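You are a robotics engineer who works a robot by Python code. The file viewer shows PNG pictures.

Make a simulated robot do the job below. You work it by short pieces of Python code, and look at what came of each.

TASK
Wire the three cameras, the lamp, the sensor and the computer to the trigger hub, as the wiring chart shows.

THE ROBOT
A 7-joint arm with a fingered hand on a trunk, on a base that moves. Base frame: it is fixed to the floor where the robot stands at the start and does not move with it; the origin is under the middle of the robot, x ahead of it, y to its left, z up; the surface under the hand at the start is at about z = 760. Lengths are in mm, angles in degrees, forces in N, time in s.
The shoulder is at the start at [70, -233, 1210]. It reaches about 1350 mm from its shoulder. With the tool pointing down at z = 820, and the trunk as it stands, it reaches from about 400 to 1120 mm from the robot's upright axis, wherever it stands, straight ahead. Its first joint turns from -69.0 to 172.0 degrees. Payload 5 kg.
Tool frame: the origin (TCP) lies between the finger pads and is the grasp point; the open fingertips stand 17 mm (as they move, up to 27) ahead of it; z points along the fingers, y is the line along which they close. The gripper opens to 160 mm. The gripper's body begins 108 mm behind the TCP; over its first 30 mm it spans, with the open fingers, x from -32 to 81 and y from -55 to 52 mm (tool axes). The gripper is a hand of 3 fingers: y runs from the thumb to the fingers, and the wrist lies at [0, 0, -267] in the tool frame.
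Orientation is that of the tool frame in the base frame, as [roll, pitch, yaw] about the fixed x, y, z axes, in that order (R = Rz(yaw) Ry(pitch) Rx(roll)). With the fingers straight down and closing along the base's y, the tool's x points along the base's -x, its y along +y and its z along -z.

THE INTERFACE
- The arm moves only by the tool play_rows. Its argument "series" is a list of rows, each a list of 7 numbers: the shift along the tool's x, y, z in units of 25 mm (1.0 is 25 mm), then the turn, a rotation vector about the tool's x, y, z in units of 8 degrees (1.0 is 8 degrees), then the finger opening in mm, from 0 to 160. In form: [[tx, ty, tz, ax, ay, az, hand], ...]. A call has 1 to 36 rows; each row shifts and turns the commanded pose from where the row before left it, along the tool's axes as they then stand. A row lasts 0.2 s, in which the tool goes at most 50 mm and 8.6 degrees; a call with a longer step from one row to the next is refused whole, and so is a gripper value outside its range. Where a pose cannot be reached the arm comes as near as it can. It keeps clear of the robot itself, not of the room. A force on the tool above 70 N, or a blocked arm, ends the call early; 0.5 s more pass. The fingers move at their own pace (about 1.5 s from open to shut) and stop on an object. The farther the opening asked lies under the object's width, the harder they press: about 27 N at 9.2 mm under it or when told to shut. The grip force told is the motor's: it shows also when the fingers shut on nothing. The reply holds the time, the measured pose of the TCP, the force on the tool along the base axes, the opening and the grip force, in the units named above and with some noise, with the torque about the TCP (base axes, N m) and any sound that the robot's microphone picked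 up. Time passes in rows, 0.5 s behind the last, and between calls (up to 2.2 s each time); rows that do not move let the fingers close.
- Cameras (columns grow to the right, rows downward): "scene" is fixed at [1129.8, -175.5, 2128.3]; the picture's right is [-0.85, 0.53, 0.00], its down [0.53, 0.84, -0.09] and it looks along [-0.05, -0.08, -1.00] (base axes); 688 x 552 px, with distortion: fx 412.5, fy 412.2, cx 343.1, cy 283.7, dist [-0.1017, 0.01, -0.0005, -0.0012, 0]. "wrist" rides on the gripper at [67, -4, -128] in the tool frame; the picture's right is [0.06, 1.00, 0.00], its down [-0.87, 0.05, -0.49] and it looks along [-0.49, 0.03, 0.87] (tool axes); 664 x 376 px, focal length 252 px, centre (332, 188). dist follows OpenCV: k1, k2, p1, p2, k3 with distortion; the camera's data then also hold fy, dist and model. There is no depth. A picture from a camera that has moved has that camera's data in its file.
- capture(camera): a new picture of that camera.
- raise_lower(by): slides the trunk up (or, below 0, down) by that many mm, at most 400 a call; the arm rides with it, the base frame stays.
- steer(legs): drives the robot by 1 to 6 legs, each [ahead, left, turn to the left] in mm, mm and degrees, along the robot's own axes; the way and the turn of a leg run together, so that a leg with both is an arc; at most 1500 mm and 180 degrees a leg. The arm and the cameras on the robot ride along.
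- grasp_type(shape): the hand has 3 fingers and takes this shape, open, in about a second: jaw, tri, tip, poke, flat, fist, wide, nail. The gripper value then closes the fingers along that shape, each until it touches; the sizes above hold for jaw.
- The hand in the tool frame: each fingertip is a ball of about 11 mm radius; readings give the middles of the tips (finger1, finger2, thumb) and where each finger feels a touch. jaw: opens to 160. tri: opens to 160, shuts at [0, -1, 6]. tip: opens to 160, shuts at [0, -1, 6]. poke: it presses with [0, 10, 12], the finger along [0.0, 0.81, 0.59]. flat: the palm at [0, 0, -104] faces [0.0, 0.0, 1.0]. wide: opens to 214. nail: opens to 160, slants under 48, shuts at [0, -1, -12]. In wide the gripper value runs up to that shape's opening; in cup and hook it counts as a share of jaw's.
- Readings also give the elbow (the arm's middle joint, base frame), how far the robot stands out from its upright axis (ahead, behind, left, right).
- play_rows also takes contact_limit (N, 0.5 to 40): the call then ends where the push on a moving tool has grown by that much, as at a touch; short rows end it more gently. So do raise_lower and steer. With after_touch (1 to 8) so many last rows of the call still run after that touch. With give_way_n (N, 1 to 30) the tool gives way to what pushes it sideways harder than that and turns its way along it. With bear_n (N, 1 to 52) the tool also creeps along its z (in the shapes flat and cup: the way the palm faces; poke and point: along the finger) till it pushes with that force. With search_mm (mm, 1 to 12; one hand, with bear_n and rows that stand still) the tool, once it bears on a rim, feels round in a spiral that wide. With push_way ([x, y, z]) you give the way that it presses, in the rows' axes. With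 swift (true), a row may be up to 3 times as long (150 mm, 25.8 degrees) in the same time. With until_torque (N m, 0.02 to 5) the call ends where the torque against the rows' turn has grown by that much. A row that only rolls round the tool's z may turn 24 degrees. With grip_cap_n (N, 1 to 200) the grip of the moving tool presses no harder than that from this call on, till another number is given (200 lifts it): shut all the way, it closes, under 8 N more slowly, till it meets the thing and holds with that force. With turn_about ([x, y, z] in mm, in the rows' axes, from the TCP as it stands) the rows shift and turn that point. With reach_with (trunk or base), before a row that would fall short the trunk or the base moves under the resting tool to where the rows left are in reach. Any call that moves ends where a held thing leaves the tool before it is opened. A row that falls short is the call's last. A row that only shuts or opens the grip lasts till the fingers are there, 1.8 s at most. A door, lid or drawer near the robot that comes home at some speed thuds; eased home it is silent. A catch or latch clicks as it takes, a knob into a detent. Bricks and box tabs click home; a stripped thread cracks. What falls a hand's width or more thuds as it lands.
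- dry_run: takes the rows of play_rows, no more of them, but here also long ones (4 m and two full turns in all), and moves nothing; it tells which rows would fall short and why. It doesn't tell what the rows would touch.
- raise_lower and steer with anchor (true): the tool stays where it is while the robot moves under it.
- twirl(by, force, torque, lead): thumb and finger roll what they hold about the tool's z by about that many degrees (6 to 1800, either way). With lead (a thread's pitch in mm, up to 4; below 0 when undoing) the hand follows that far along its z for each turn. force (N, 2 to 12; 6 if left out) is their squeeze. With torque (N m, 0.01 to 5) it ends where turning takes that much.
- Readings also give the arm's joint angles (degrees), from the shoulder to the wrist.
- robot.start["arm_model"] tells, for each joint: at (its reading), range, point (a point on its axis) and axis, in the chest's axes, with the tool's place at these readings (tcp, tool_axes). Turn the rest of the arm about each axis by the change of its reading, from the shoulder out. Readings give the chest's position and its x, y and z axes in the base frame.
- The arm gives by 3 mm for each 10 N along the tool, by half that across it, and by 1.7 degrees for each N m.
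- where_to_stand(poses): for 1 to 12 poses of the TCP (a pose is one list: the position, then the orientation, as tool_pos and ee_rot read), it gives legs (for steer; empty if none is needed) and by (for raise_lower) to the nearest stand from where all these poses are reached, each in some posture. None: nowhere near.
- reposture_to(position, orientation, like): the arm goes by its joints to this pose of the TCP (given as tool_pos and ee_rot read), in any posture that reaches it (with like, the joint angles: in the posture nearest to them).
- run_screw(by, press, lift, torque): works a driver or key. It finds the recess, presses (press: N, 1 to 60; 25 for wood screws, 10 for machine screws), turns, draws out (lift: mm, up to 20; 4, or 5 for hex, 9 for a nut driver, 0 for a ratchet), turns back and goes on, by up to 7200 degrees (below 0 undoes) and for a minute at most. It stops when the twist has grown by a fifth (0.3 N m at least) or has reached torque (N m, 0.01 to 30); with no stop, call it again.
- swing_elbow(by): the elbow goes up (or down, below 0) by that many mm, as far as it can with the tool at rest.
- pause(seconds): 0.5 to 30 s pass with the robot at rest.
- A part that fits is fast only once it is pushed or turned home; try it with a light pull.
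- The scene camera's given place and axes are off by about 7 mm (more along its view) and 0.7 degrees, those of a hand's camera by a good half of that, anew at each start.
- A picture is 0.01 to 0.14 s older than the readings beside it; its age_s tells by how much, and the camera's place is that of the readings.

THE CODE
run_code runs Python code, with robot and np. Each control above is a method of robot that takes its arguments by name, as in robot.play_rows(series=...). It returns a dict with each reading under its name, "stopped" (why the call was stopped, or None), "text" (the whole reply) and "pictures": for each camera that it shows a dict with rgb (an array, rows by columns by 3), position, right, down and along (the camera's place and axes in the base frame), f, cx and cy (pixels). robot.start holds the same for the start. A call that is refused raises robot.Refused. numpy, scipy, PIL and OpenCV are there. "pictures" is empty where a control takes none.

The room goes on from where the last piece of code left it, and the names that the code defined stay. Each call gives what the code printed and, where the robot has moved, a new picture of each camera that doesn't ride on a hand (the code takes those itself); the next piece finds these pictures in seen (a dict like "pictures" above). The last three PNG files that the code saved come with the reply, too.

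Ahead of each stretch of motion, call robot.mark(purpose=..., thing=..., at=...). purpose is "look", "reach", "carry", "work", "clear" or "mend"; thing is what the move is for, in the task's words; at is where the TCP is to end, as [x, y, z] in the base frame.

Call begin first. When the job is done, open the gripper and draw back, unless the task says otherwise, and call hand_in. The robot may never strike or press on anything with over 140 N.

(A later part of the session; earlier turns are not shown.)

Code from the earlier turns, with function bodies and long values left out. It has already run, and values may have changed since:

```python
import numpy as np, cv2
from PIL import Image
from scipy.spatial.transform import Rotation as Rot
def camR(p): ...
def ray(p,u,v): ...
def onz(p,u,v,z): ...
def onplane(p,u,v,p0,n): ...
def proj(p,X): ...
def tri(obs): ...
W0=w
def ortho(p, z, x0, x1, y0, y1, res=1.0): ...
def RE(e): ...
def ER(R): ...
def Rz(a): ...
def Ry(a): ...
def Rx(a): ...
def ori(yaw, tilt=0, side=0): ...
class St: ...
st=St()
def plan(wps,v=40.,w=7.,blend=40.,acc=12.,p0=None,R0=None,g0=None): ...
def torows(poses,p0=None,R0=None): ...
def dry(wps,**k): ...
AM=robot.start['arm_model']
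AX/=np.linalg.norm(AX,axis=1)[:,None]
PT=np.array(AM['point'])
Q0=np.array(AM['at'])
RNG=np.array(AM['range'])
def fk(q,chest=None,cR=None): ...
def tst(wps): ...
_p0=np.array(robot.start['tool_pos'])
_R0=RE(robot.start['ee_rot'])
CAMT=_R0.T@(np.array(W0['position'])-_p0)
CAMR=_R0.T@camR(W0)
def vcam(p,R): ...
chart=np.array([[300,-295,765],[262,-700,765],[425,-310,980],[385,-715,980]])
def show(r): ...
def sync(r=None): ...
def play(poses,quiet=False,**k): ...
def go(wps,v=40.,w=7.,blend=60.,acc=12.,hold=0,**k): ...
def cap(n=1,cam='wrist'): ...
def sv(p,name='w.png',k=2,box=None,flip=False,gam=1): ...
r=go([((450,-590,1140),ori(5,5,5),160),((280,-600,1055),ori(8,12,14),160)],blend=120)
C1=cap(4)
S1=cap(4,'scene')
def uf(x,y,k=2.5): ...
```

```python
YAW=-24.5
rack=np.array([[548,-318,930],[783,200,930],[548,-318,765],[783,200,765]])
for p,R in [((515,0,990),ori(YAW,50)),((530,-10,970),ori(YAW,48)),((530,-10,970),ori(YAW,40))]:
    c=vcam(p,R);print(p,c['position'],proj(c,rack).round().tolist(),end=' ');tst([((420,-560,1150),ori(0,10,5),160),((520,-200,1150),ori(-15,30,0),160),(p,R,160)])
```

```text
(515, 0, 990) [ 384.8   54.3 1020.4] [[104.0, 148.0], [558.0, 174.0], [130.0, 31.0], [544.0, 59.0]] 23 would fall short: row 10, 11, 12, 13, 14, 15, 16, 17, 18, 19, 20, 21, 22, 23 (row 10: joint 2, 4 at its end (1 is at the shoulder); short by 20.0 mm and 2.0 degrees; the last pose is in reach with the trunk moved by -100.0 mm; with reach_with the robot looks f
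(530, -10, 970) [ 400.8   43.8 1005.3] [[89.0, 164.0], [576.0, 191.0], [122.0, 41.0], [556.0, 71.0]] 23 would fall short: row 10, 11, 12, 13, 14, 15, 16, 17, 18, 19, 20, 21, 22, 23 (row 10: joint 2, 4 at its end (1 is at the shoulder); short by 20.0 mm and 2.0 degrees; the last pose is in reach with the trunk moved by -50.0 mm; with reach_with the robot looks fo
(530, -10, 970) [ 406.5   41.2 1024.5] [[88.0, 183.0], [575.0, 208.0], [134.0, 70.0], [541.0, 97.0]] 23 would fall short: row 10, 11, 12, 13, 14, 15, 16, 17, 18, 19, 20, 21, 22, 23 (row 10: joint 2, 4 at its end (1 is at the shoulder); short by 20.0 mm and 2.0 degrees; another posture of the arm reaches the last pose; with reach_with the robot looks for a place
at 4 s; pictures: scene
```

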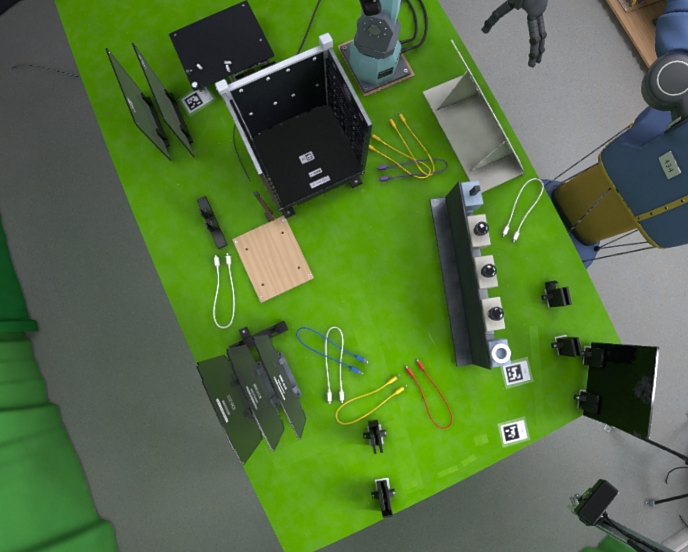

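```python
import time
def _rod(a,th):
    K=np.array([[0,-a[2],a[1]],[a[2],0,-a[0]],[-a[1],a[0],0]]);return np.eye(3)+np.sin(th)*K+(1-np.cos(th))*K@K
TCP0=np.array(AM['tcp']);TA0=np.array(AM['tool_axes']).T
def fkj(q):
    R=np.eye(3);t=np.zeros(3);pts=[];axs=[]
    for i in range(7):
        pts.append(R@PT[i]+t);axs.append(R@AX[i])
        Ri=_rod(AX[i],np.radians(q[i]-Q0[i]));t=R@(PT[i]-Ri@PT[i])+t;R=R@Ri
    p=R@TCP0+t;pts=np.array(pts);axs=np.array(axs)
    J=np.r_[np.cross(axs,p-pts).T,axs.T*300]*np.pi/180
    return p,R@TA0,pts,J
MID=RNG.mean(1);HALF=(RNG[:,1]-RNG[:,0])/2
def ik(p,R,stand,q,it=60,cen=0.3):
    x,y,h,z=stand;cR=Rz(h);pc=cR.T@(np.array(p,float)-[x,y,z]);Rc=cR.T@R;q=np.array(q,float)
    for k in range(it):
        pp,RR,pts,J=fkj(q);e=np.r_[pc-pp,Rot.from_matrix(Rc@RR.T).as_rotvec()*300]
        u=(q-MID)/HALF;Wi=1/(1+20*np.abs(u)**12);Jw=J*Wi
        Jp=Jw.T@np.linalg.inv(J@Jw.T+0.02*np.eye(6))
        g=-cen*40*u**5*(k<it-8);dq=Jp@e+g-Jp@(J@g)
        dq*=min(1,15/max(1e-9,np.abs(dq).max()));q=np.clip(q+dq,RNG[:,0],RNG[:,1])
    pp,RR,pts,J=fkj(q);e=np.linalg.norm(np.r_[pc-pp,Rot.from_matrix(Rc@RR.T).as_rotvec()*300])
    return q,e,pts@cR.T+[x,y,z],(HALF-np.abs(q-MID)).min()
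q=Q0.copy();q[3]=2;p,R,pts,J=fkj(q);print('max',np.linalg.norm(pts[5]-pts[1]));q[3]=144;p,R,pts,J=fkj(q);print('min',np.linalg.norm(pts[5]-pts[1]))
tests={'look':((515,0,990),ori(YAW,50)),'insR0':((535,-265,900),ori(YAW,0)),'insR30':((535,-265,900),ori(YAW,30)),'insM30':((640,-40,800),ori(YAW,30)),'insL30':((740,180,900),ori(YAW,30)),'pick':((450,-150,770),ori(0,0)),'pick2':((380,-100,770),ori(-20,0))}
for stand in [(0,0,0,1210),(0,0,0,1400),(0,0,0,1540),(0,200,0,1400),(-150,150,0,1300),(-150,150,0,1450)]:
    print(stand)
    for k,(p,R) in tests.items():
        q,e,pts,m=ik(p,R,stand,Q0);print('   ',k,q.round(),'e %.1f m %.0f'%(e,m),'elbow',pts[3].round())
```

```text
max 1040.8172078772297
min 408.35014978422055
(0, 0, 0, 1210)
    look [-55. 147.  68. 144. -84. -11. 172.] e 305.5 m 0 elbow [ 473. -503. 1486.]
    insR0 [-47. 135.  40. 136. -58.   9. 105.] e 0.0 m 8 elbow [ 390. -606. 1475.]
    insR30 [-55. 145.  47. 144. -76. -26. 134.] e 73.6 m 0 elbow [ 473. -523. 1465.]
    insM30 [-66. 147.  61. 131. -83. -26. 145.] e 247.4 m 0 elbow [ 520. -506. 1396.]
    insL30 [-66. 147.  72. 114. -84. -13. 141.] e 422.3 m 0 elbow [ 519. -503. 1403.]
    pick [-66. 147.  47. 142. -55. -11. 100.] e 31.6 m 0 elbow [ 520. -510. 1388.]
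    pick2 [-66. 147.  53. 144. -59. -15. 135.] e 144.5 m 0 elbow [ 520. -508. 1392.]
(0, 0, 0, 1400)
    look [-66. 147.  48. 144. -84. -36. 172.] e 355.2 m 0 elbow [ 520. -510. 1579.]
    insR0 [-64. 144.  29. 130. -42.  -8. 102.] e 0.0 m 2 elbow [ 496. -546. 1578.]
    insR30 [-66. 147.  34. 141. -67. -49. 136.] e 122.6 m 0 elbow [ 519. -516. 1572.]
    insM30 [-66. 147.  47. 127. -75. -42. 150.] e 412.6 m 0 elbow [ 520. -510. 1579.]
    insL30 [-66. 147.  62. 116. -80. -26. 150.] e 537.1 m 0 elbow [ 520. -505. 1587.]
    pick [-66. 147.  32. 132. -37. -26.  92.] e 222.6 m 0 elbow [ 519. -517. 1571.]
    pick2 [-66. 147.  36. 139. -42. -34. 124.] e 289.2 m 0 elbow [ 519. -515. 1573.]
(0, 0, 0, 1540)
    look [-66. 147.  36. 144. -84. -49. 172.] e 431.9 m 0 elbow [ 519. -515. 1713.]
    insR0 [-66. 147.  21. 122. -28. -15. 100.] e 139.6 m 0 elbow [ 517. -522. 1707.]
    insR30 [-66. 147.  27. 134. -55. -60. 131.] e 287.3 m 0 elbow [ 518. -519. 1709.]
    insM30 [-66. 147.  41. 124. -72. -53. 155.] e 565.9 m 0 elbow [ 520. -513. 1715.]
    insL30 [-66. 147.  54. 116. -77. -36. 156.] e 647.4 m 0 elbow [ 520. -508. 1723.]
    pick [-66. 147.  26. 126. -27. -32.  86.] e 386.6 m 0 elbow [ 518. -520. 1709.]
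    pick2 [-66. 147.  29. 133. -32. -42. 116.] e 443.7 m 0 elbow [ 519. -518. 1710.]
(0, 200, 0, 1400)
    look [-66. 147.  30. 144. -84. -52. 172.] e 255.2 m 0 elbow [ 519. -318. 1570.]
    insR0 [-51. 129.   9. 123. -37.  -3.  78.] e 0.0 m 15 elbow [ 368. -460. 1600.]
    insR30 [-56. 128.   5. 136. -27. -48.  78.] e 0.0 m 8 elbow [ 372. -470. 1569.]
    insM30 [-66. 147.  32. 125. -51. -46. 119.] e 221.6 m 0 elbow [ 519. -317. 1571.]
    insL30 [-66. 147.  54. 117. -71. -30. 132.] e 330.0 m 0 elbow [ 520. -308. 1582.]
    pick [-66. 147.   7. 128. -17. -21.  68.] e 77.1 m 0 elbow [ 514. -330. 1563.]
    pick2 [-66. 147.  11. 136. -20. -31.  93.] e 132.6 m 0 elbow [ 515. -327. 1564.]
(-150, 150, 0, 1300)
    look [-66. 147.  51. 138. -84. -34. 163.] e 211.2 m 0 elbow [ 370. -359. 1481.]
    insR0 [-52. 135.  25. 111. -48.  12.  81.] e 0.0 m 12 elbow [ 262. -460. 1529.]
    insR30 [-52. 134.  23. 127. -46. -30.  91.] e 0.0 m 13 elbow [ 256. -468. 1524.]
    insM30 [-66. 147.  43. 112. -56. -29. 109.] e 169.5 m 0 elbow [ 370. -362. 1476.]
    insL30 [-66. 147.  61. 100. -71. -19. 115.] e 354.3 m 0 elbow [ 370. -356. 1487.]
    pick [-65. 144.  26. 120. -38.  -3.  71.] e 0.0 m 1 elbow [ 353. -392. 1467.]
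    pick2 [-66. 147.  27. 129. -38. -11.  99.] e 9.8 m 0 elbow [ 368. -369. 1469.]
(-150, 150, 0, 1450)
    look [-66. 147.  39. 133. -84. -50. 172.] e 308.1 m 0 elbow [ 370. -363. 1624.]
    insR0 [-65. 142.  19. 106. -32.   7.  83.] e 0.0 m 1 elbow [ 340. -412. 1612.]
    insR30 [-66. 145.  14. 120. -27. -37.  91.] e 9.0 m 0 elbow [ 357. -391. 1610.]
    insM30 [-66. 147.  35. 108. -45. -37. 109.] e 328.1 m 0 elbow [ 369. -365. 1623.]
    insL30 [-66. 147.  52. 100. -62. -26. 118.] e 454.5 m 0 elbow [ 370. -358. 1631.]
    pick [-66. 147.  19. 112. -24.  -9.  70.] e 179.1 m 0 elbow [ 367. -373. 1616.]
    pick2 [-66. 147.  22. 120. -26. -17.  96.] e 201.8 m 0 elbow [ 367. -372. 1617.]
at 4 s; pictures: none, as the robot has not moved
```

```python
rng=np.random.default_rng(0)
def ikms(p,R,stand,n=14):
    sols=[]
    for i in range(n):
        q,e,pts,m=ik(p,R,stand,MID+HALF*rng.uniform(-.8,.8,7),it=50)
        if e<1: sols.append((m,q,pts))
    sols.sort(key=lambda a:-a[0]);return sols
for stand in [(0,0,0,1210),(0,0,0,1050),(0,200,0,1210),(-100,200,0,1100),(0,200,30,1210)]:
    print(stand)
    for k,(p,R) in tests.items():
        so=ikms(p,R,stand,10)
        print('   ',k,[(int(m),q.round().astype(int).tolist(),pts[3].round().astype(int).tolist()) for m,q,pts in so[:1]],len(so))
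```

```text
(0, 0, 0, 1210)
    look [] 0
    insR0 [(8, [120, 52, -122, 136, -72, 8, 104], [396, -650, 1385])] 5
    insR30 [] 0
    insM30 [(11, [111, 6, -128, 126, -72, -22, 141], [598, -261, 1394])] 1
    insL30 [(12, [118, -10, -120, 99, -71, -1, 130], [560, -99, 1449])] 5
    pick [(2, [101, 37, -119, 141, -69, -11, 100], [531, -537, 1287])] 1
    pick2 [] 0
(0, 0, 0, 1050)
    look [(1, [156, -4, -109, 142, -74, 11, 158], [299, -149, 1558])] 2
    insR0 [(9, [141, 50, -124, 134, -74, 27, 103], [324, -637, 1340])] 3
    insR30 [] 0
    insM30 [(13, [128, 10, -123, 130, -70, -6, 138], [516, -290, 1384])] 1
    insL30 [] 0
    pick [] 0
    pick2 [] 0
(0, 200, 0, 1210)
    look [] 0
    insR0 [(15, [-27, 123, 12, 129, -57, 12, 78], [242, -493, 1476])] 9
    insR30 [] 0
    insM30 [(9, [108, 35, -129, 133, -74, -33, 121], [527, -324, 1342])] 4
    insL30 [(13, [118, 10, -124, 116, -71, -11, 126], [568, -92, 1458])] 2
    pick [(3, [104, 67, -121, 140, -74, -10, 70], [312, -533, 1254])] 9
    pick2 [] 0
(-100, 200, 0, 1100)
    look [] 0
    insR0 [(17, [-28, 129, 22, 116, -63, 25, 74], [171, -452, 1411])] 5
    insR30 [(9, [-22, 125, 19, 134, -60, -12, 86], [121, -482, 1397])] 6
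    insM30 [(11, [118, 36, -125, 124, -72, -19, 108], [392, -336, 1304])] 5
    insL30 [(13, [124, 11, -122, 103, -70, -1, 111], [441, -106, 1394])] 1
    pick [(9, [121, 61, -125, 131, -75, 6, 67], [235, -503, 1238])] 4
    pick2 [(2, [120, 59, -123, 142, -74, 4, 99], [253, -490, 1248])] 6
(0, 200, 30, 1210)
    look [] 0
    insR0 [(8, [43, 129, -66, 136, -60, 9, 70], [215, -467, 1461])] 4
    insR30 [] 0
    insM30 [] 0
    insL30 [(6, [-51, 141, 37, 132, -74, -15, 138], [658, -70, 1474])] 5
    pick [] 0
    pick2 [] 0
at 4 s; pictures: none, as the robot has not moved
```

```python
SH=PT[1].copy();WP=PT[5].copy()
def rodv(a,th):
    K=np.array([[0,-a[2],a[1]],[a[2],0,-a[0]],[-a[1],a[0],0]]);th=np.radians(np.asarray(th,float))[...,None,None]
    return np.eye(3)+np.sin(th)*K+(1-np.cos(th))*(K@K)
def mv(R,v): return np.einsum('...ij,...j->...i',R,v)
def sub(a,u,v,c):
    # angles th with v.(R(a,th)u)=c
    ua=u@a;va=v@a;A=(u*v).sum(-1)-ua*va;B=(np.cross(a,u)*v).sum(-1);C=c-ua*va
    r=np.hypot(A,B);ph=np.arctan2(B,A)
    with np.errstate(invalid='ignore'): d=np.arccos(C/r)
    return np.degrees(ph+d),np.degrees(ph-d)
def ang(a,u,v):
    u=u-(u@a)[...,None]*a;v=v-(v@a)[...,None]*a
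    return np.degrees(np.arctan2(np.cross(u,v)@a,(u*v).sum(-1)))
def wrap(a): return (a+180)%360-180
WT=TA0.T@(WP-TCP0)
def aik(p,R,stand,q5=np.arange(-84,84.1,3.)):
    x,y,h,z=stand;cR=Rz(h);pc=cR.T@(np.array(p,float)-[x,y,z]);Rc=cR.T@R
    Wc=pc+Rc@WT;D=np.linalg.norm(Wc-SH);Rtot=Rc@TA0.T
    R5=rodv(AX[4],q5-Q0[4]);w5=PT[4]+mv(R5,WP-PT[4]);u=w5-PT[3];v=np.broadcast_to(SH-PT[3],u.shape)
    out=[]
    for d4 in sub(AX[3],u,v,((u*u).sum(-1)+(v*v).sum(-1)-D*D)/2):
        q4=wrap(d4+Q0[3])
        if not np.any((q4>RNG[3,0]-5)&(q4<RNG[3,1]+5)): continue
        R4=rodv(AX[3],d4);w4=PT[3]+mv(R4,u);R45=R4@R5
        s5=mv(R45.transpose(0,2,1),SH-w4);s7=Rtot.T@(SH-Wc)
        for d6 in sub(AX[5],np.broadcast_to(AX[6],s5.shape),s5,s7@AX[6]):
            R6=rodv(AX[5],d6);s6=mv(R6.transpose(0,2,1),s5);d7=ang(AX[6],np.broadcast_to(s7,s6.shape),s6)
            R123=Rtot@(R45@R6@rodv(AX[6],d7)).transpose(0,2,1)
            a3=mv(R123,AX[2]);A3=np.broadcast_to(AX[2],a3.shape)
            for d2 in sub(AX[1],A3,np.broadcast_to(AX[0],a3.shape),a3@AX[0]):
                R2=rodv(AX[1],d2);d1=ang(AX[0],mv(R2,AX[2]),a3);R12=rodv(AX[0],d1)@R2
                R3=R12.transpose(0,2,1)@R123;d3=ang(AX[2],np.broadcast_to(AX[1],a3.shape),mv(R3,AX[1]))
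                q=wrap(np.c_[d1,d2,d3,d4,q5-Q0[4],d6,d7]+Q0)
                el=(SH+mv(R123,PT[3]-SH))@cR.T+[x,y,z]
                out.append(np.c_[q,(HALF-np.abs(q-MID)).min(1),el])
    if not out: return np.zeros((0,11))
    o=np.vstack(out);o=o[np.isfinite(o).all(1)];o=o[o[:,7]>0];return o[np.argsort(-o[:,7])]
o=aik(robot.start['tool_pos'],RE(robot.start['ee_rot']),(3,-5,0,1210));print(o[:60:4])
print(fk(o[0,:7],np.array([3,-5,1210]),np.eye(3))[0])
res=[]
t0=time.time()
for x in (0,-100,-200):
  for y in (0,150,300):
    for h in (0,-20,20,40):
      for z in (1100,1250,1400,1540):
        ms=[]
        for k,(p,R) in tests.items():
            o=aik(p,R,(x,y,h,z));o=o[o[:,10]>1120];ms.append(o[0,7] if len(o) else -1)
        res.append((min(ms),(x,y,h,z),np.round(ms)))
res.sort(key=lambda a:-a[0])
for r_ in res[:20]:print(r_)
print(time.time()-t0)
```

```text
[[ -28.3  136.    43.2  119.4  -72.    36.4   63.4   11.   292.5 -603.1 1572.5]
 [ 149.5   45.4 -133.3  119.2  -75.    35.6   63.     9.   300.3 -612.5 1557.5]
 [ -32.8  133.2   50.3  119.   -78.    34.8   62.5    6.   308.4 -621.3 1541.9]
 [ -35.4  131.9   54.2  118.7  -81.    33.9   62.1    3.   316.8 -629.3 1525.8]
 [ -19.   145.8   26.1  120.5  -54.    40.5   67.     1.2  254.  -533.5 1650.5]]
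[ 618.9 -314.8 1146.8]
(np.float64(24.716924056783512), (-200, 300, 0, 1540), array([25., 27., 44., 45., 36., 33., 33.]))
(np.float64(23.042574993497396), (-100, 300, -20, 1540), array([23., 27., 41., 45., 27., 30., 30.]))
(np.float64(21.90498860181026), (-200, 300, -20, 1540), array([33., 26., 42., 43., 22., 30., 30.]))
(np.float64(18.620421711285303), (-200, 150, 0, 1540), array([19., 27., 36., 42., 30., 30., 30.]))
(np.float64(17.742890235745676), (-200, 300, 20, 1540), array([18., 30., 37., 45., 27., 41., 38.]))
(np.float64(17.39374127612217), (-200, 300, -20, 1250), array([17., 18., 27., 27., 18., 22., 22.]))
(np.float64(16.371093020609237), (-200, 150, 20, 1540), array([16., 27., 31., 39., 24., 36., 34.]))
(np.float64(16.042809975654478), (-100, 150, -20, 1540), array([17., 26., 33., 39., 16., 27., 27.]))
(np.float64(15.248308131717977), (-100, 300, 0, 1540), array([15., 27., 34., 45., 24., 34., 35.]))
(np.float64(15.0), (-200, 300, -20, 1400), array([15., 21., 33., 31., 19., 25., 24.]))
(np.float64(14.948733534112336), (-200, 300, -20, 1100), array([18., 15., 22., 24., 18., 19., 21.]))
(np.float64(14.811434517297698), (-200, 300, 0, 1400), array([15., 20., 33., 30., 23., 26., 25.]))
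(np.float64(13.767709588503521), (0, 300, -20, 1540), array([14., 27., 32., 44., 22., 30., 30.]))
(np.float64(13.440094639632377), (-200, 300, 40, 1540), array([13., 43., 36., 44., 30., 44., 35.]))
(np.float64(12.92411830151326), (-200, 150, 40, 1540), array([13., 40., 28., 42., 23., 37., 30.]))
(np.float64(12.730504451610727), (-100, 300, -20, 1400), array([13., 21., 32., 30., 21., 25., 24.]))
(np.float64(12.0), (-200, 0, 0, 1100), array([17., 15., 15., 18., 12., 21., 16.]))
(np.float64(12.0), (-200, 0, 0, 1250), array([12., 18., 15., 18., 12., 22., 21.]))
(np.float64(11.528101938709199), (-100, 150, 0, 1540), array([12., 27., 28., 33., 21., 31., 30.]))
(np.float64(11.254389232499648), (-200, 150, 0, 1100), array([11., 14., 18., 18., 18., 17., 14.]))
4.222652435302734
at 4 s; pictures: none, as the robot has not moved
```

```python
for x,y in [(90,732),(212,780),(0,732),(0,765),(45,795),(0,700),(110,600),(165,635)]: print((x,y),onz(C1,*uf(x,y),0))
print('table corner',onz(C1,*uf(17,543),760))
for u,v in [(607,428),(688,461),(651,502),(688,497),(688,468),(667,482)]: print((u,v),onz(S1,u,v,0))
Image.fromarray(ortho(S1,0,-900,3000,-1800,2000,4)[:, :]).save('o.png')
sv(S1,'s.png',4,(500,330,688,552),gam=0.6)
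```

```text
(90, 732) [ 215.1 1605.     0. ]
(212, 780) [ 199.1 1088.6    0. ]
(0, 732) [ 157.9 1930.9    0. ]
(0, 765) [  97.5 1806.1    0. ]
(45, 795) [  76.3 1554.6   -0. ]
(0, 700) [ 222.5 2064.3    0. ]
(110, 600) [ 538.8 2056.3    0. ]
(165, 635) [ 473.5 1675.4    0. ]
table corner [360.  571.2 760. ]
(607, 428) [ 243.4 1060.     0. ]
(688, 461) [ -69.  1507.4    0. ]
(651, 502) [ 238.  1560.9    0. ]
(688, 497) [  34.5 1682.3    0. ]
(688, 468) [ -48.8 1541.     0. ]
(667, 482) [ 100.5 1526.     0. ]
at 4 s; pictures: o.png, s.png
```

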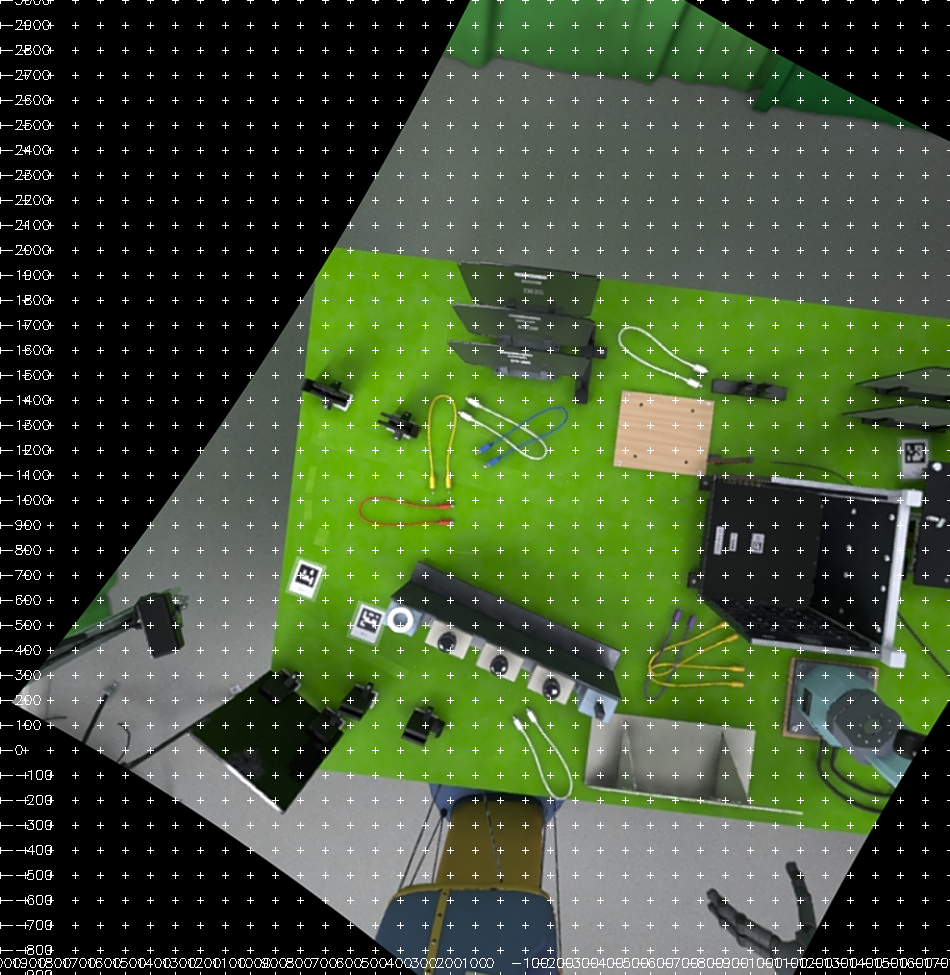

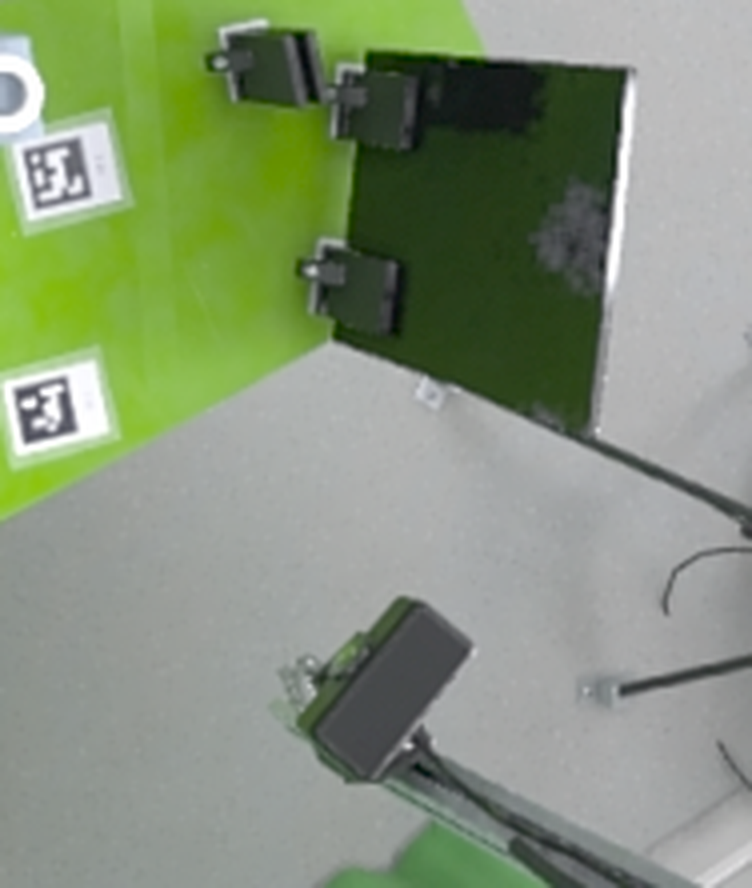

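```python
def stand(r=None):
    r=st.last if r is None else r
    x,y,h=r['robot x, y, heading'];return (x,y,h,r['chest position'][2])
robot.mark(purpose='look',thing='trigger hub and the devices on the rack',at=[515,0,990])
r=robot.raise_lower(by=320);st.last=r;show(r)
r=robot.steer(legs=[[-110,300,-10]]);st.last=r;sync();print(r['text'])
for k,(p,R) in tests.items():
    o=aik(p,R,stand());print(k,o[0] if len(o) else None)
for p,R in [((515,0,990),ori(YAW,50))]:
    tst([((430,-80,1200),ori(-15,35,0),160),(p,R,160)])
```

```text
t 8.8 pos [278.3, -599.4, 1373.9] rot [166.1, 12.2, -172.0] F [0.1, -0.2, 0.6] M [0.01, 0.0, -0.03] w 160.1 gf 0.0 stop None
time_s: 11.4
tool_pos: [86.3, -329.0, 1376.2]
ee_rot: [166.2, 12.0, 178.0]
wrist_force: [0.0, -0.5, -0.3]
moment: [0.02, 0.03, -0.04]
width: 160.1
finger_force: 0.2
shape: jaw
fingertips: [[15.2, 90.4, 5.7], [-15.4, 89.9, 5.9], [-0.1, -92.1, 5.2]]
joint angles: [52.5, 135.9, -50.8, 136.2, -61.5, 37.1, 11.1]
elbow: [-411.5, -287.4, 1784.0]
trunk travel left (down, up): [-920.0, 20.0]
robot x, y, heading: [-85.5, 308.9, -10.0]
stands out: [312.0, 303.0, 280.0, 749.0]
chest position: [-85.7, 300.5, 1529.8]
chest axes: [[0.9847, -0.1743, 0.0004], [0.1743, 0.9847, 0.005], [-0.0013, -0.0048, 1.0]]
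look [  30.    44.   -59.6  127.2  -66.   -90.9   54.    16.8  104.  -330.  1173.9]
insR0 [  86.5   54.1 -120.3   93.   -57.    -3.4   52.9   26.7  213.3 -418.  1493.6]
insR30 [  28.8   63.2  -52.5  108.3  -48.   -47.4   29.    35.7    8.5 -435.8 1299.9]
insM30 [  19.4   31.6  -39.9   96.4  -36.   -69.3    2.6   45.7   81.2 -232.1 1079.8]
insL30 [  30.5    9.8  -40.    88.4  -54.   -86.1   16.4   28.9  231.9  -53.8 1067.1]
pick [  70.7   50.6 -115.6   98.6  -51.   -17.3   34.6   31.4  219.2 -396.1 1392.7]
pick2 [  68.3   51.9 -116.2  107.7  -51.   -24.7   60.1   30.8  203.  -401.6 1380.6]
20 would fall short: row 4, 5, 6, 7, 8, 9, 10, 11, 12, 13, 14, 15, 16, 17, 18, 19, 20 (row 4: joint 4 at its end (1 is at the shoulder); short by 8.0 mm and 1.0 degrees; another posture of the arm reaches the last pose; with reach_with the robot looks for a place
at 11 s; pictures: scene
```

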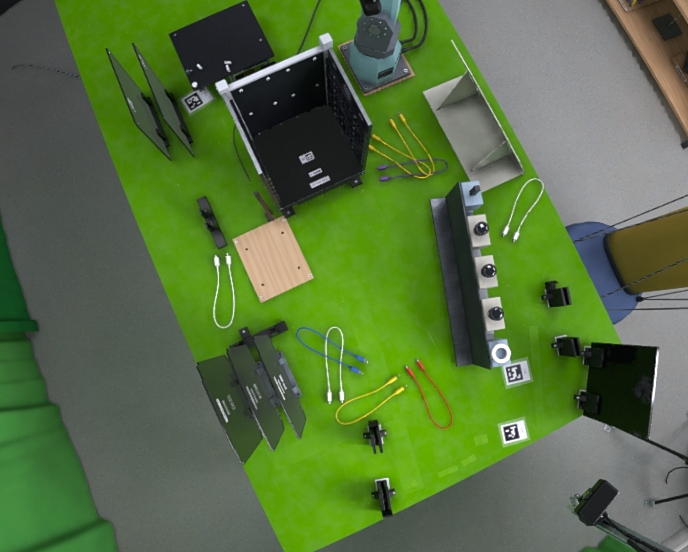

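```python
def jpath(q0,q1,sd=None,n=11):
    sd=stand() if sd is None else sd
    for t in np.linspace(0,1,n):
        q=np.array(q0)*(1-t)+np.array(q1)*t
        p,R,pts=fk(q,np.array([sd[0],sd[1],sd[3]]),Rz(sd[2]));print('%.1f'%t,'tcp',p.round(),'z',(R[:,2]*100).round(),'wrist',pts[5].round(),'elbow',pts[3].round())
PL,RL=(520,0,985),ori(YAW,48)
o=aik(PL,RL,stand());print(o[:8])
jpath(st.last['joint angles'],o[0,:7])
tst([((430,-330,1250),ori(-10,25,0),160),((500,-100,1100),ori(-20,40,0),160),(PL,RL,160)])
```

```text
[[  26.2   42.4  -53.5  126.4  -66.   -89.4   49.4   17.6   87.9 -317.  1153.2]
 [  -7.4   -1.7  -20.6  126.4   66.   -59.2 -130.7   17.6  -90.4  105.6  970.5]
 [  68.5   41.9 -128.3  126.4   66.   -89.4  -27.9   17.6  271.8 -345.2 1352.1]
 [  27.2   43.3  -55.3  126.5  -63.   -89.2   47.9   17.5   90.3 -323.3 1160.7]
 [  -8.4   -5.   -17.8  126.5   63.   -58.4 -132.2   17.5  -93.2  137.5  973.4]
 [  67.6   42.8 -126.6  126.5   63.   -89.2  -26.4   17.5  263.8 -349.9 1348.3]
 [  28.1   44.   -56.9  126.7  -60.   -88.9   46.3   17.3   92.5 -329.1 1167.9]
 [  66.7   43.6 -124.9  126.7   60.   -88.9  -24.8   17.3  256.  -354.2 1344.8]]
0.0 tcp [  85. -318. 1383.] z [ 21.  22. -95.] wrist [  28. -377. 1637.] elbow [-417. -282. 1784.]
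0.1 tcp [ 143. -343. 1328.] z [ 21.  13. -97.] wrist [  86. -379. 1586.] elbow [-361. -349. 1751.]
0.2 tcp [ 204. -354. 1272.] z [ 24.   5. -97.] wrist [ 141. -369. 1531.] elbow [-300. -405. 1707.]
0.3 tcp [ 264. -351. 1216.] z [ 27.  -2. -96.] wrist [ 191. -347. 1473.] elbow [-238. -447. 1652.]
0.4 tcp [ 322. -333. 1162.] z [ 32.  -8. -94.] wrist [ 236. -313. 1414.] elbow [-176. -475. 1589.]
0.5 tcp [ 375. -302. 1113.] z [ 38. -13. -91.] wrist [ 273. -268. 1357.] elbow [-116. -487. 1519.]
0.6 tcp [ 421. -258. 1069.] z [ 45. -17. -88.] wrist [ 302. -213. 1303.] elbow [ -61. -483. 1444.]
0.7 tcp [ 460. -203. 1032.] z [ 51. -21. -83.] wrist [ 323. -148. 1254.] elbow [ -12. -464. 1368.]
0.8 tcp [ 489. -140. 1005.] z [ 57. -24. -78.] wrist [ 336.  -77. 1214.] elbow [  30. -429. 1292.]
0.9 tcp [510. -71. 989.] z [ 63. -27. -73.] wrist [ 341.    1. 1183.] elbow [  63. -379. 1219.]
1.0 tcp [520.   0. 985.] z [ 68. -31. -67.] wrist [ 340.   82. 1163.] elbow [  88. -317. 1153.]
23 every row is in reach
at 11 s; pictures: scene
```

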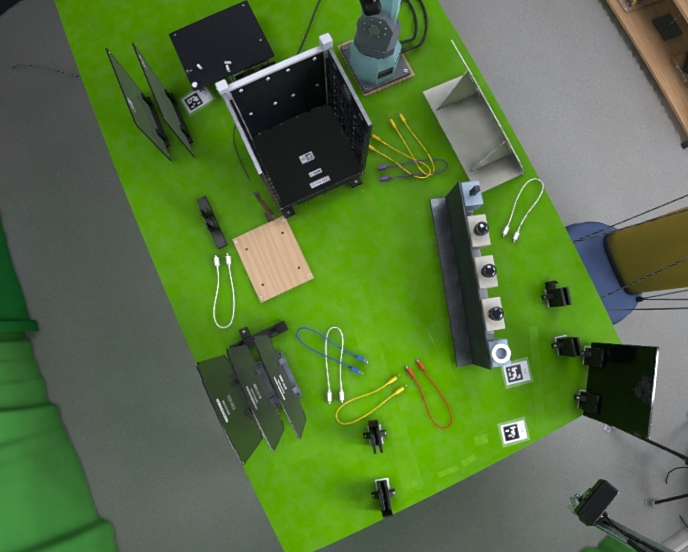

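```python
OBS={}
r=go([((430,-330,1250),ori(-10,25,0),160),((510,-110,1100),ori(-20,35,0),160)],blend=120)
print(r['joint angles'],r['elbow'])
OBS['a']=cap(4);sv(OBS['a'],'w1.png',2.5,flip=True)
r=go([(PL,RL,160)])
print(r['joint angles'],r['elbow'])
OBS['b']=cap(4);sv(OBS['b'],'w.png',2.5,flip=True)
```

```text
t 16.1 pos [511.2, -112.0, 1100.1] rot [179.9, 35.0, 160.0] F [-0.7, -0.9, -0.6] M [0.01, -0.03, -0.02] w 160.1 gf 0.0 stop None
[74.8, 58.4, -89.3, 133.8, -82.2, -49.3, 82.4] [173.3, -440.0, 1447.7]
t 18.4 pos [520.5, -0.8, 983.6] rot [179.6, 47.9, 155.3] F [-1.0, -0.3, -0.3] M [0.02, -0.06, 0.0] w 160.1 gf 0.1 stop None
[94.7, 10.0, -146.7, 127.0, -84.7, -63.2, 151.5] [479.3, -108.2, 1539.2]
at 18 s; pictures: scene, w1.png, w.png
```

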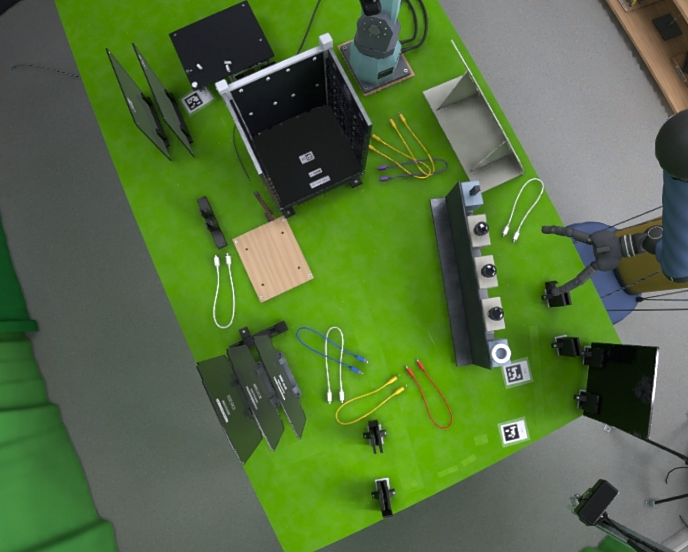

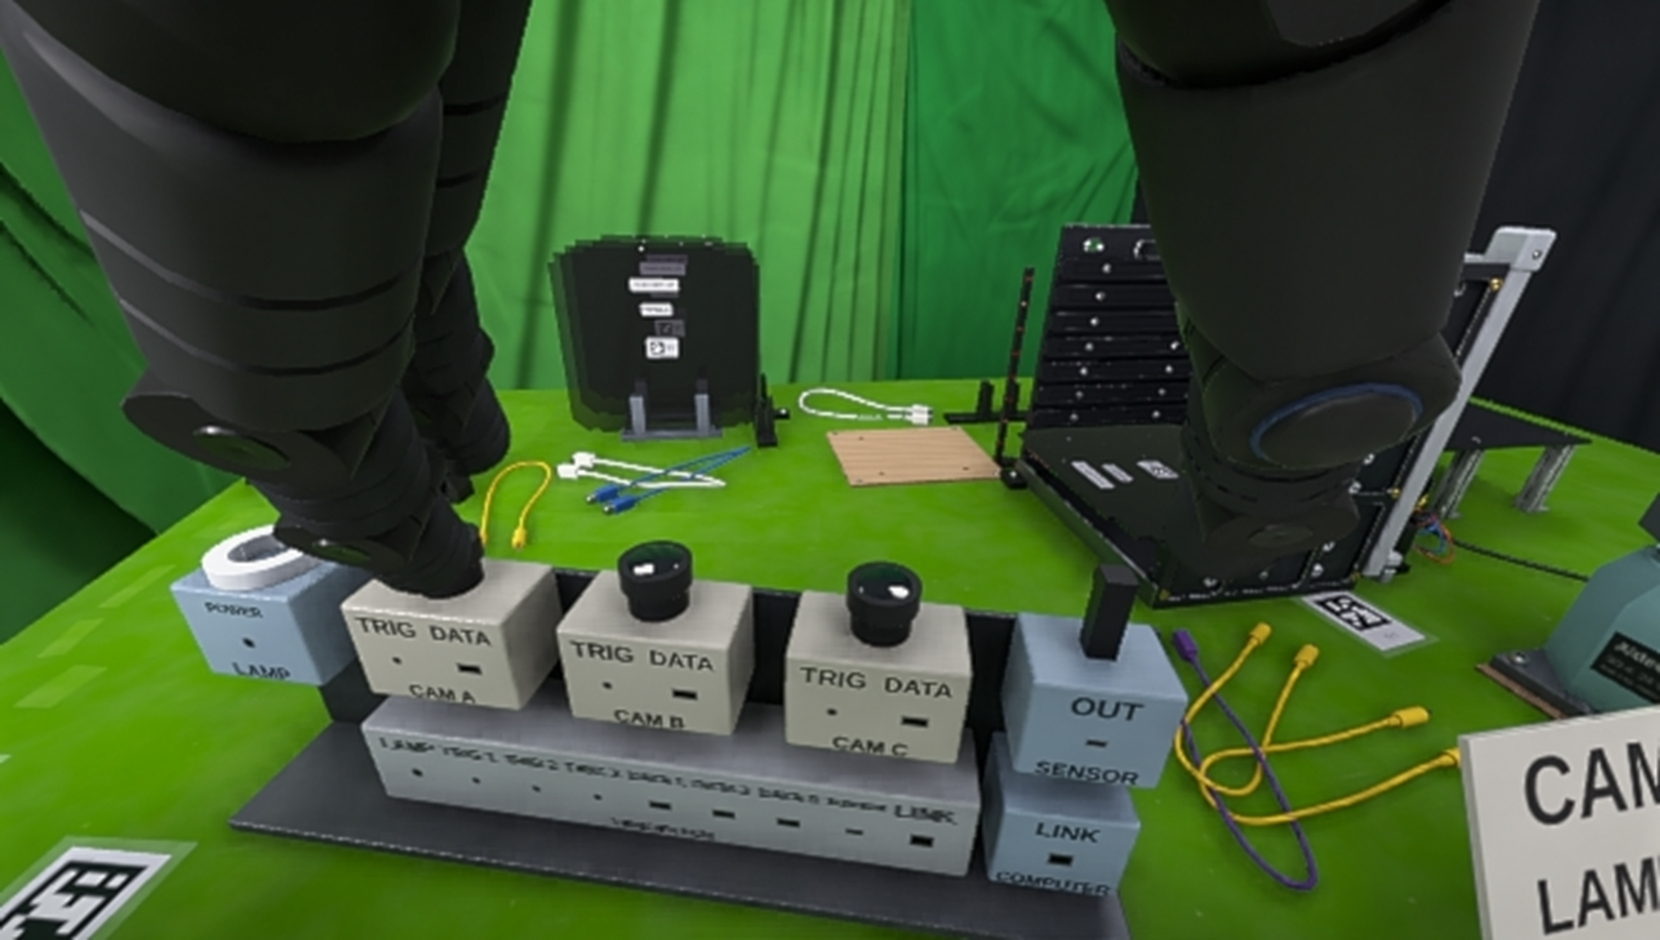

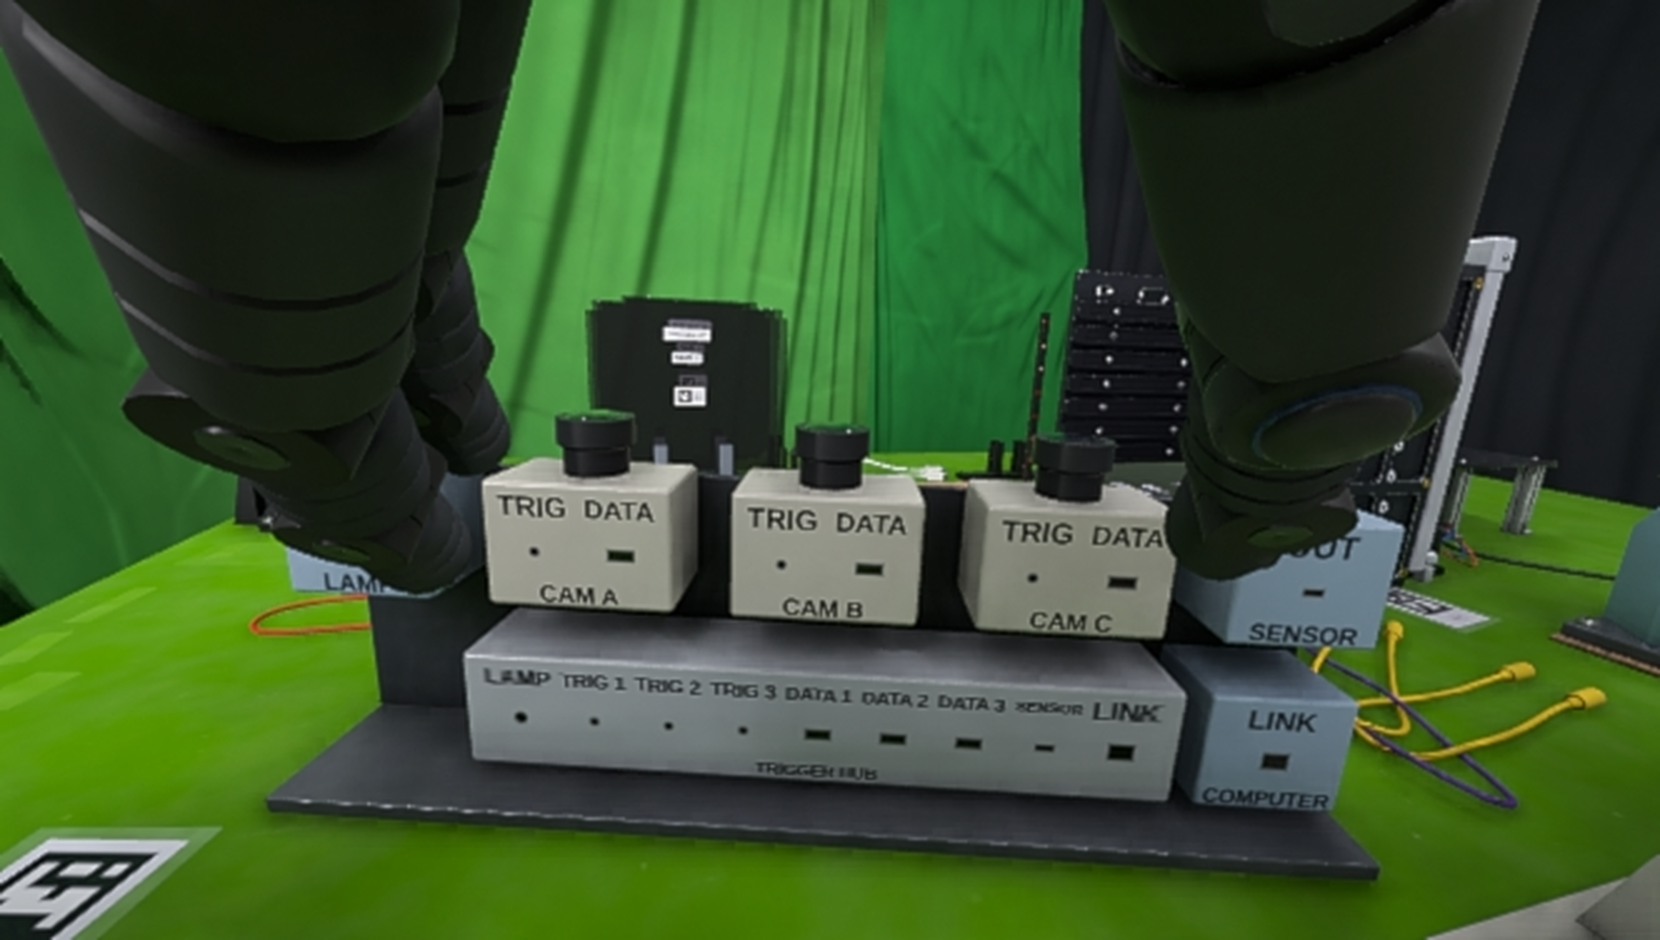

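```python
import pickle
def blob(p,u,v,rx=7,ry=4):
    g=p['rgb'].astype(float).mean(2)
    for it in range(3):
        u0,v0=int(round(u)),int(round(v));w=g[v0-ry:v0+ry+1,u0-rx:u0+rx+1]
        bg=np.median(np.r_[w[0],w[-1],w[:,0],w[:,-1]]);d=np.clip((bg-w)/bg-0.1,0,None)
        yy,xx=np.mgrid[v0-ry:v0+ry+1,u0-rx:u0+rx+1];u,v=(d*xx).sum()/d.sum(),(d*yy).sum()/d.sum()
    return u,v
names=['POWER','A_TRIG','A_DATA','B_TRIG','B_DATA','C_TRIG','C_DATA','OUT','H_LAMP','H_T1','H_T2','H_T3','H_D1','H_D2','H_D3','H_SENS','H_LINK','PC']
ga=[(248,643),(397,661),(469,669),(607,685),(684,694),(831,712),(914,721),(1097,744),(418,772),(477,781),(537,789),(598,797),(660,805),(724,814),(788,823),(854,831),(922,840),(1060,860)]
gb=[None,(534,552),(620,556),(781,565),(869,569),(1033,578),(1122,583),(1314,593),(521,717),(594,721),(669,726),(743,730),(818,735),(893,739),(968,743),(1044,748),(1121,752),(1274,761)]
MEAS={}
for key,gs in (('a',ga),('b',gb)):
    for n,g in zip(names,gs):
        if g: MEAS[key,n]=blob(OBS[key],*uf(*g),rx=8 if ('D' in n or n in('PC','H_LINK','OUT','H_SENS')) else 4,ry=5 if key=='b' else 4)
np.set_printoptions(precision=2)
for n in names[1:]:
    X,e=tri([(OBS[k],*MEAS[k,n]) for k in 'ab']);print(n,X,np.round(e,2))
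for i in range(3):
    c=robot.capture(camera='wrist');print({k:v for k,v in c.items() if k!='pictures'},c['pictures']['wrist']['position'],c['pictures']['wrist']['along'].tolist())
sv(OBS['b'],'w.png',8,(160,50,360,190),flip=True)
```

```text
A_TRIG [727.22  74.2  901.88] [1.01 1.01]
A_DATA [709.01  33.42 901.88] [1. 1.]
B_TRIG [675.48 -41.43 901.85] [0.93 0.93]
B_DATA [657.71 -82.15 901.59] [0.84 0.84]
C_TRIG [ 624.58 -156.99  901.37] [0.83 0.83]
C_DATA [ 606.6  -197.89  901.16] [0.71 0.71]
OUT [ 568.67 -284.09  900.74] [0.64 0.64]
H_LAMP [732.46  86.31 805.81] [0.98 0.98]
H_T1 [715.91  49.35 806.01] [1. 1.]
H_T2 [699.32  12.32 805.99] [0.97 0.97]
H_T3 [682.81 -24.68 805.9 ] [0.89 0.89]
H_D1 [666.69 -61.72 805.63] [0.77 0.77]
H_D2 [650.06 -98.42 805.88] [0.85 0.85]
H_D3 [ 633.91 -135.62  805.52] [0.74 0.74]
H_SENS [ 617.38 -172.47  805.58] [0.73 0.73]
H_LINK [ 601.14 -209.34  805.44] [0.7 0.7]
PC [ 568.65 -283.58  804.85] [0.59 0.59]
{'stopped': None, 'text': 'taken', 'taken': ''} [ 390.7   52.3 1019.4] [0.901, -0.3738, -0.22]
{'stopped': None, 'text': 'taken', 'taken': ''} [ 390.7   52.3 1019.4] [0.901, -0.3738, -0.22]
{'stopped': None, 'text': 'taken', 'taken': ''} [ 390.7   52.3 1019.4] [0.901, -0.3738, -0.22]
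at 18 s; pictures: w.png
```

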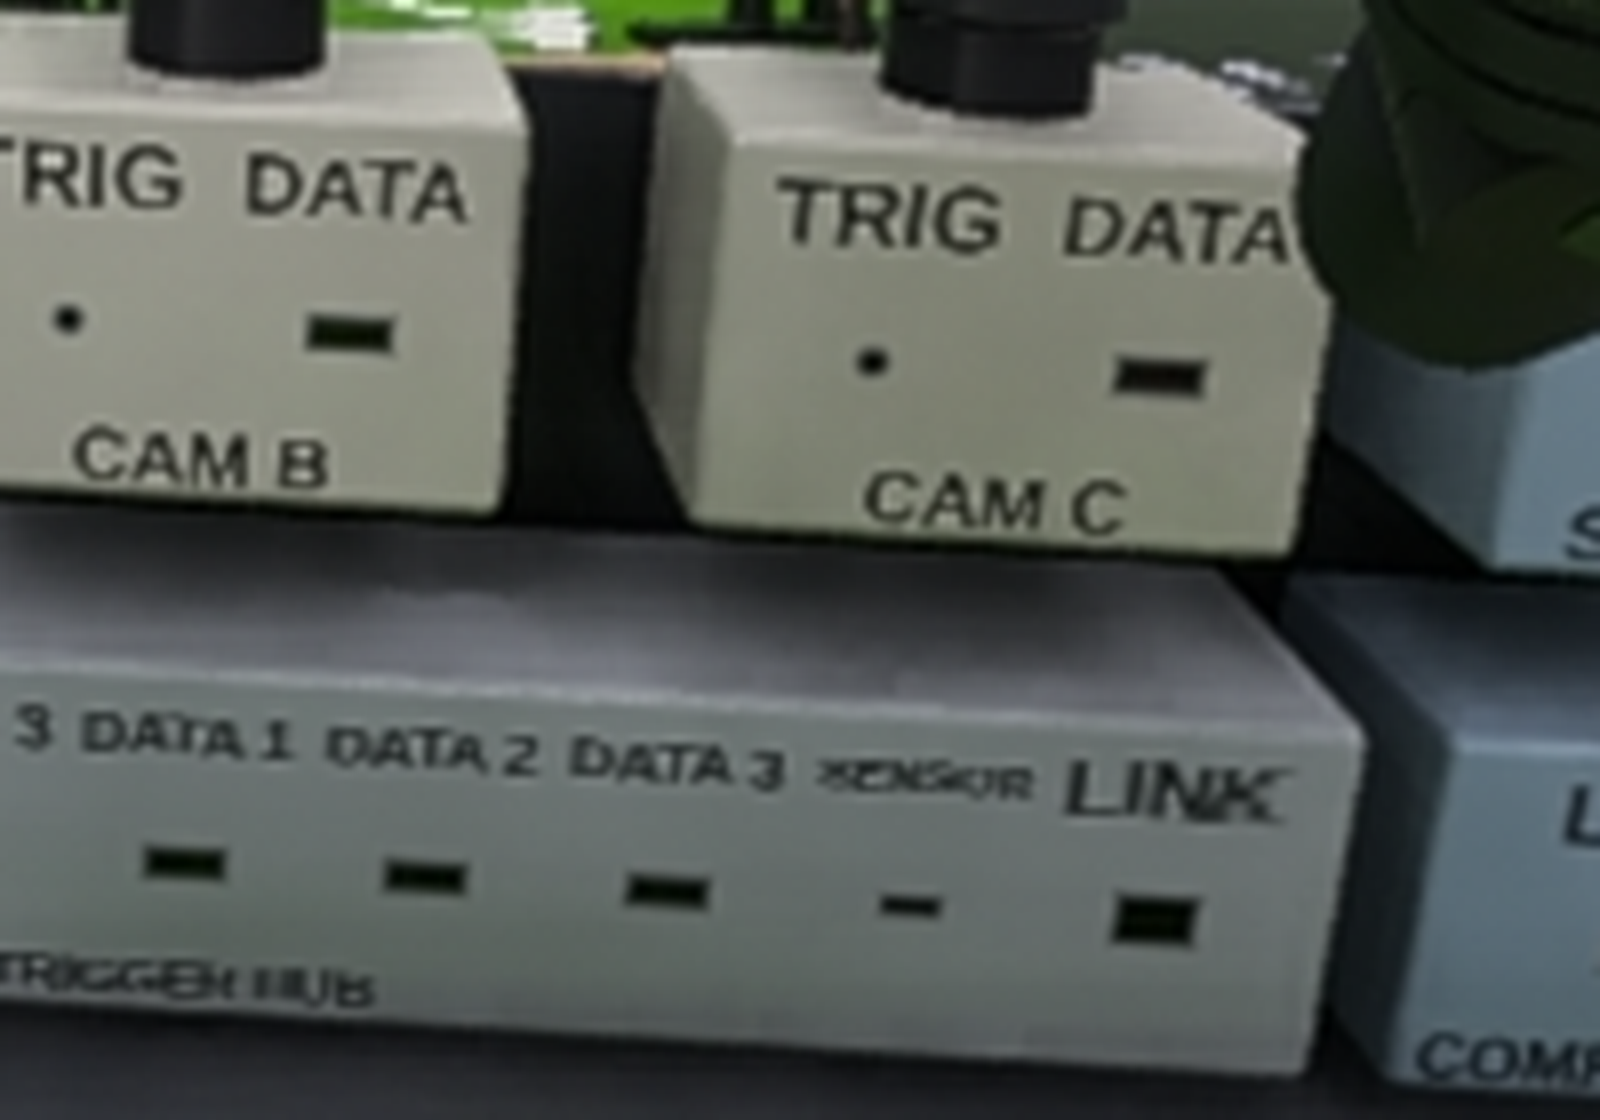

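```python
CAMT=np.array([67.,-4,-128]);CAMR=camR(dict(right=[0.06,1,0],down=[-0.87,0.05,-0.49],along=[-0.49,0.03,0.87]))
print(robot.start['pictures']['wrist'].keys(),[k for k in robot.start])
tc=dict(position=CAMT,right=CAMR[:,0],down=CAMR[:,1],along=CAMR[:,2],f=251.5,cx=332,cy=188)
def ballring(c,X,r=11,n=60):
    o=np.array(c['position']);d=np.array(X)-o;L=np.linalg.norm(d);d/=L
    e1=np.cross(d,[0,0,1.]);e1/=np.linalg.norm(e1);e2=np.cross(d,e1);t=np.linspace(0,2*np.pi,n)
    s_=r/L;return proj(c,o+L*(d*np.sqrt(1-s_*s_)+s_*(np.outer(np.cos(t),e1)+np.outer(np.sin(t),e2))))
def over(p,box,k,curves=(),pts=(),gam=1,flip=False):
    im=p['rgb'][box[1]:box[3],box[0]:box[2]]
    im=(255*(im/255.)**gam).astype(np.uint8)
    im=cv2.resize(im,None,fx=k,fy=k,interpolation=cv2.INTER_CUBIC)
    for c in curves:
        cv2.polylines(im,[np.round(((np.array(c)-box[:2]+0.5)*k-0.5)*16).astype(np.int32)],False,(255,0,0),1,cv2.LINE_AA,4)
    for q in pts:
        cv2.drawMarker(im,tuple(np.round((np.array(q)-box[:2]+0.5)*k-0.5).astype(int).tolist()),(255,0,255),0,10,1)
    return im[::-1,::-1] if flip else im
tips=[[15.2,90.4,5.7],[-15.2,89.9,5.9],[0,-92.1,5.2]]
cs=[ballring(tc,t) for t in tips]
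ims=[np.hstack([over(p,(140,125,220,225),8,cs,gam=.6),over(p,(445,125,525,225),8,cs,gam=.6)]) for p in (W0,C1)]
Image.fromarray(np.vstack(ims)).save('w.png')
```

```text
dict_keys(['position', 'right', 'down', 'along', 'f', 'cx', 'cy', 'age_s', 'rgb']) ['stopped', 'text', 'time_s', 'tool_pos', 'ee_rot', 'wrist_force', 'moment', 'width', 'finger_force', 'shape', 'fingertips', 'joint angles', 'elbow', 'trunk travel left (down, up)', 'robot x, y, heading', 'stands out', 'chest position', 'chest axes', 'pictures', 'arm_model']
at 18 s; pictures: w.png
```

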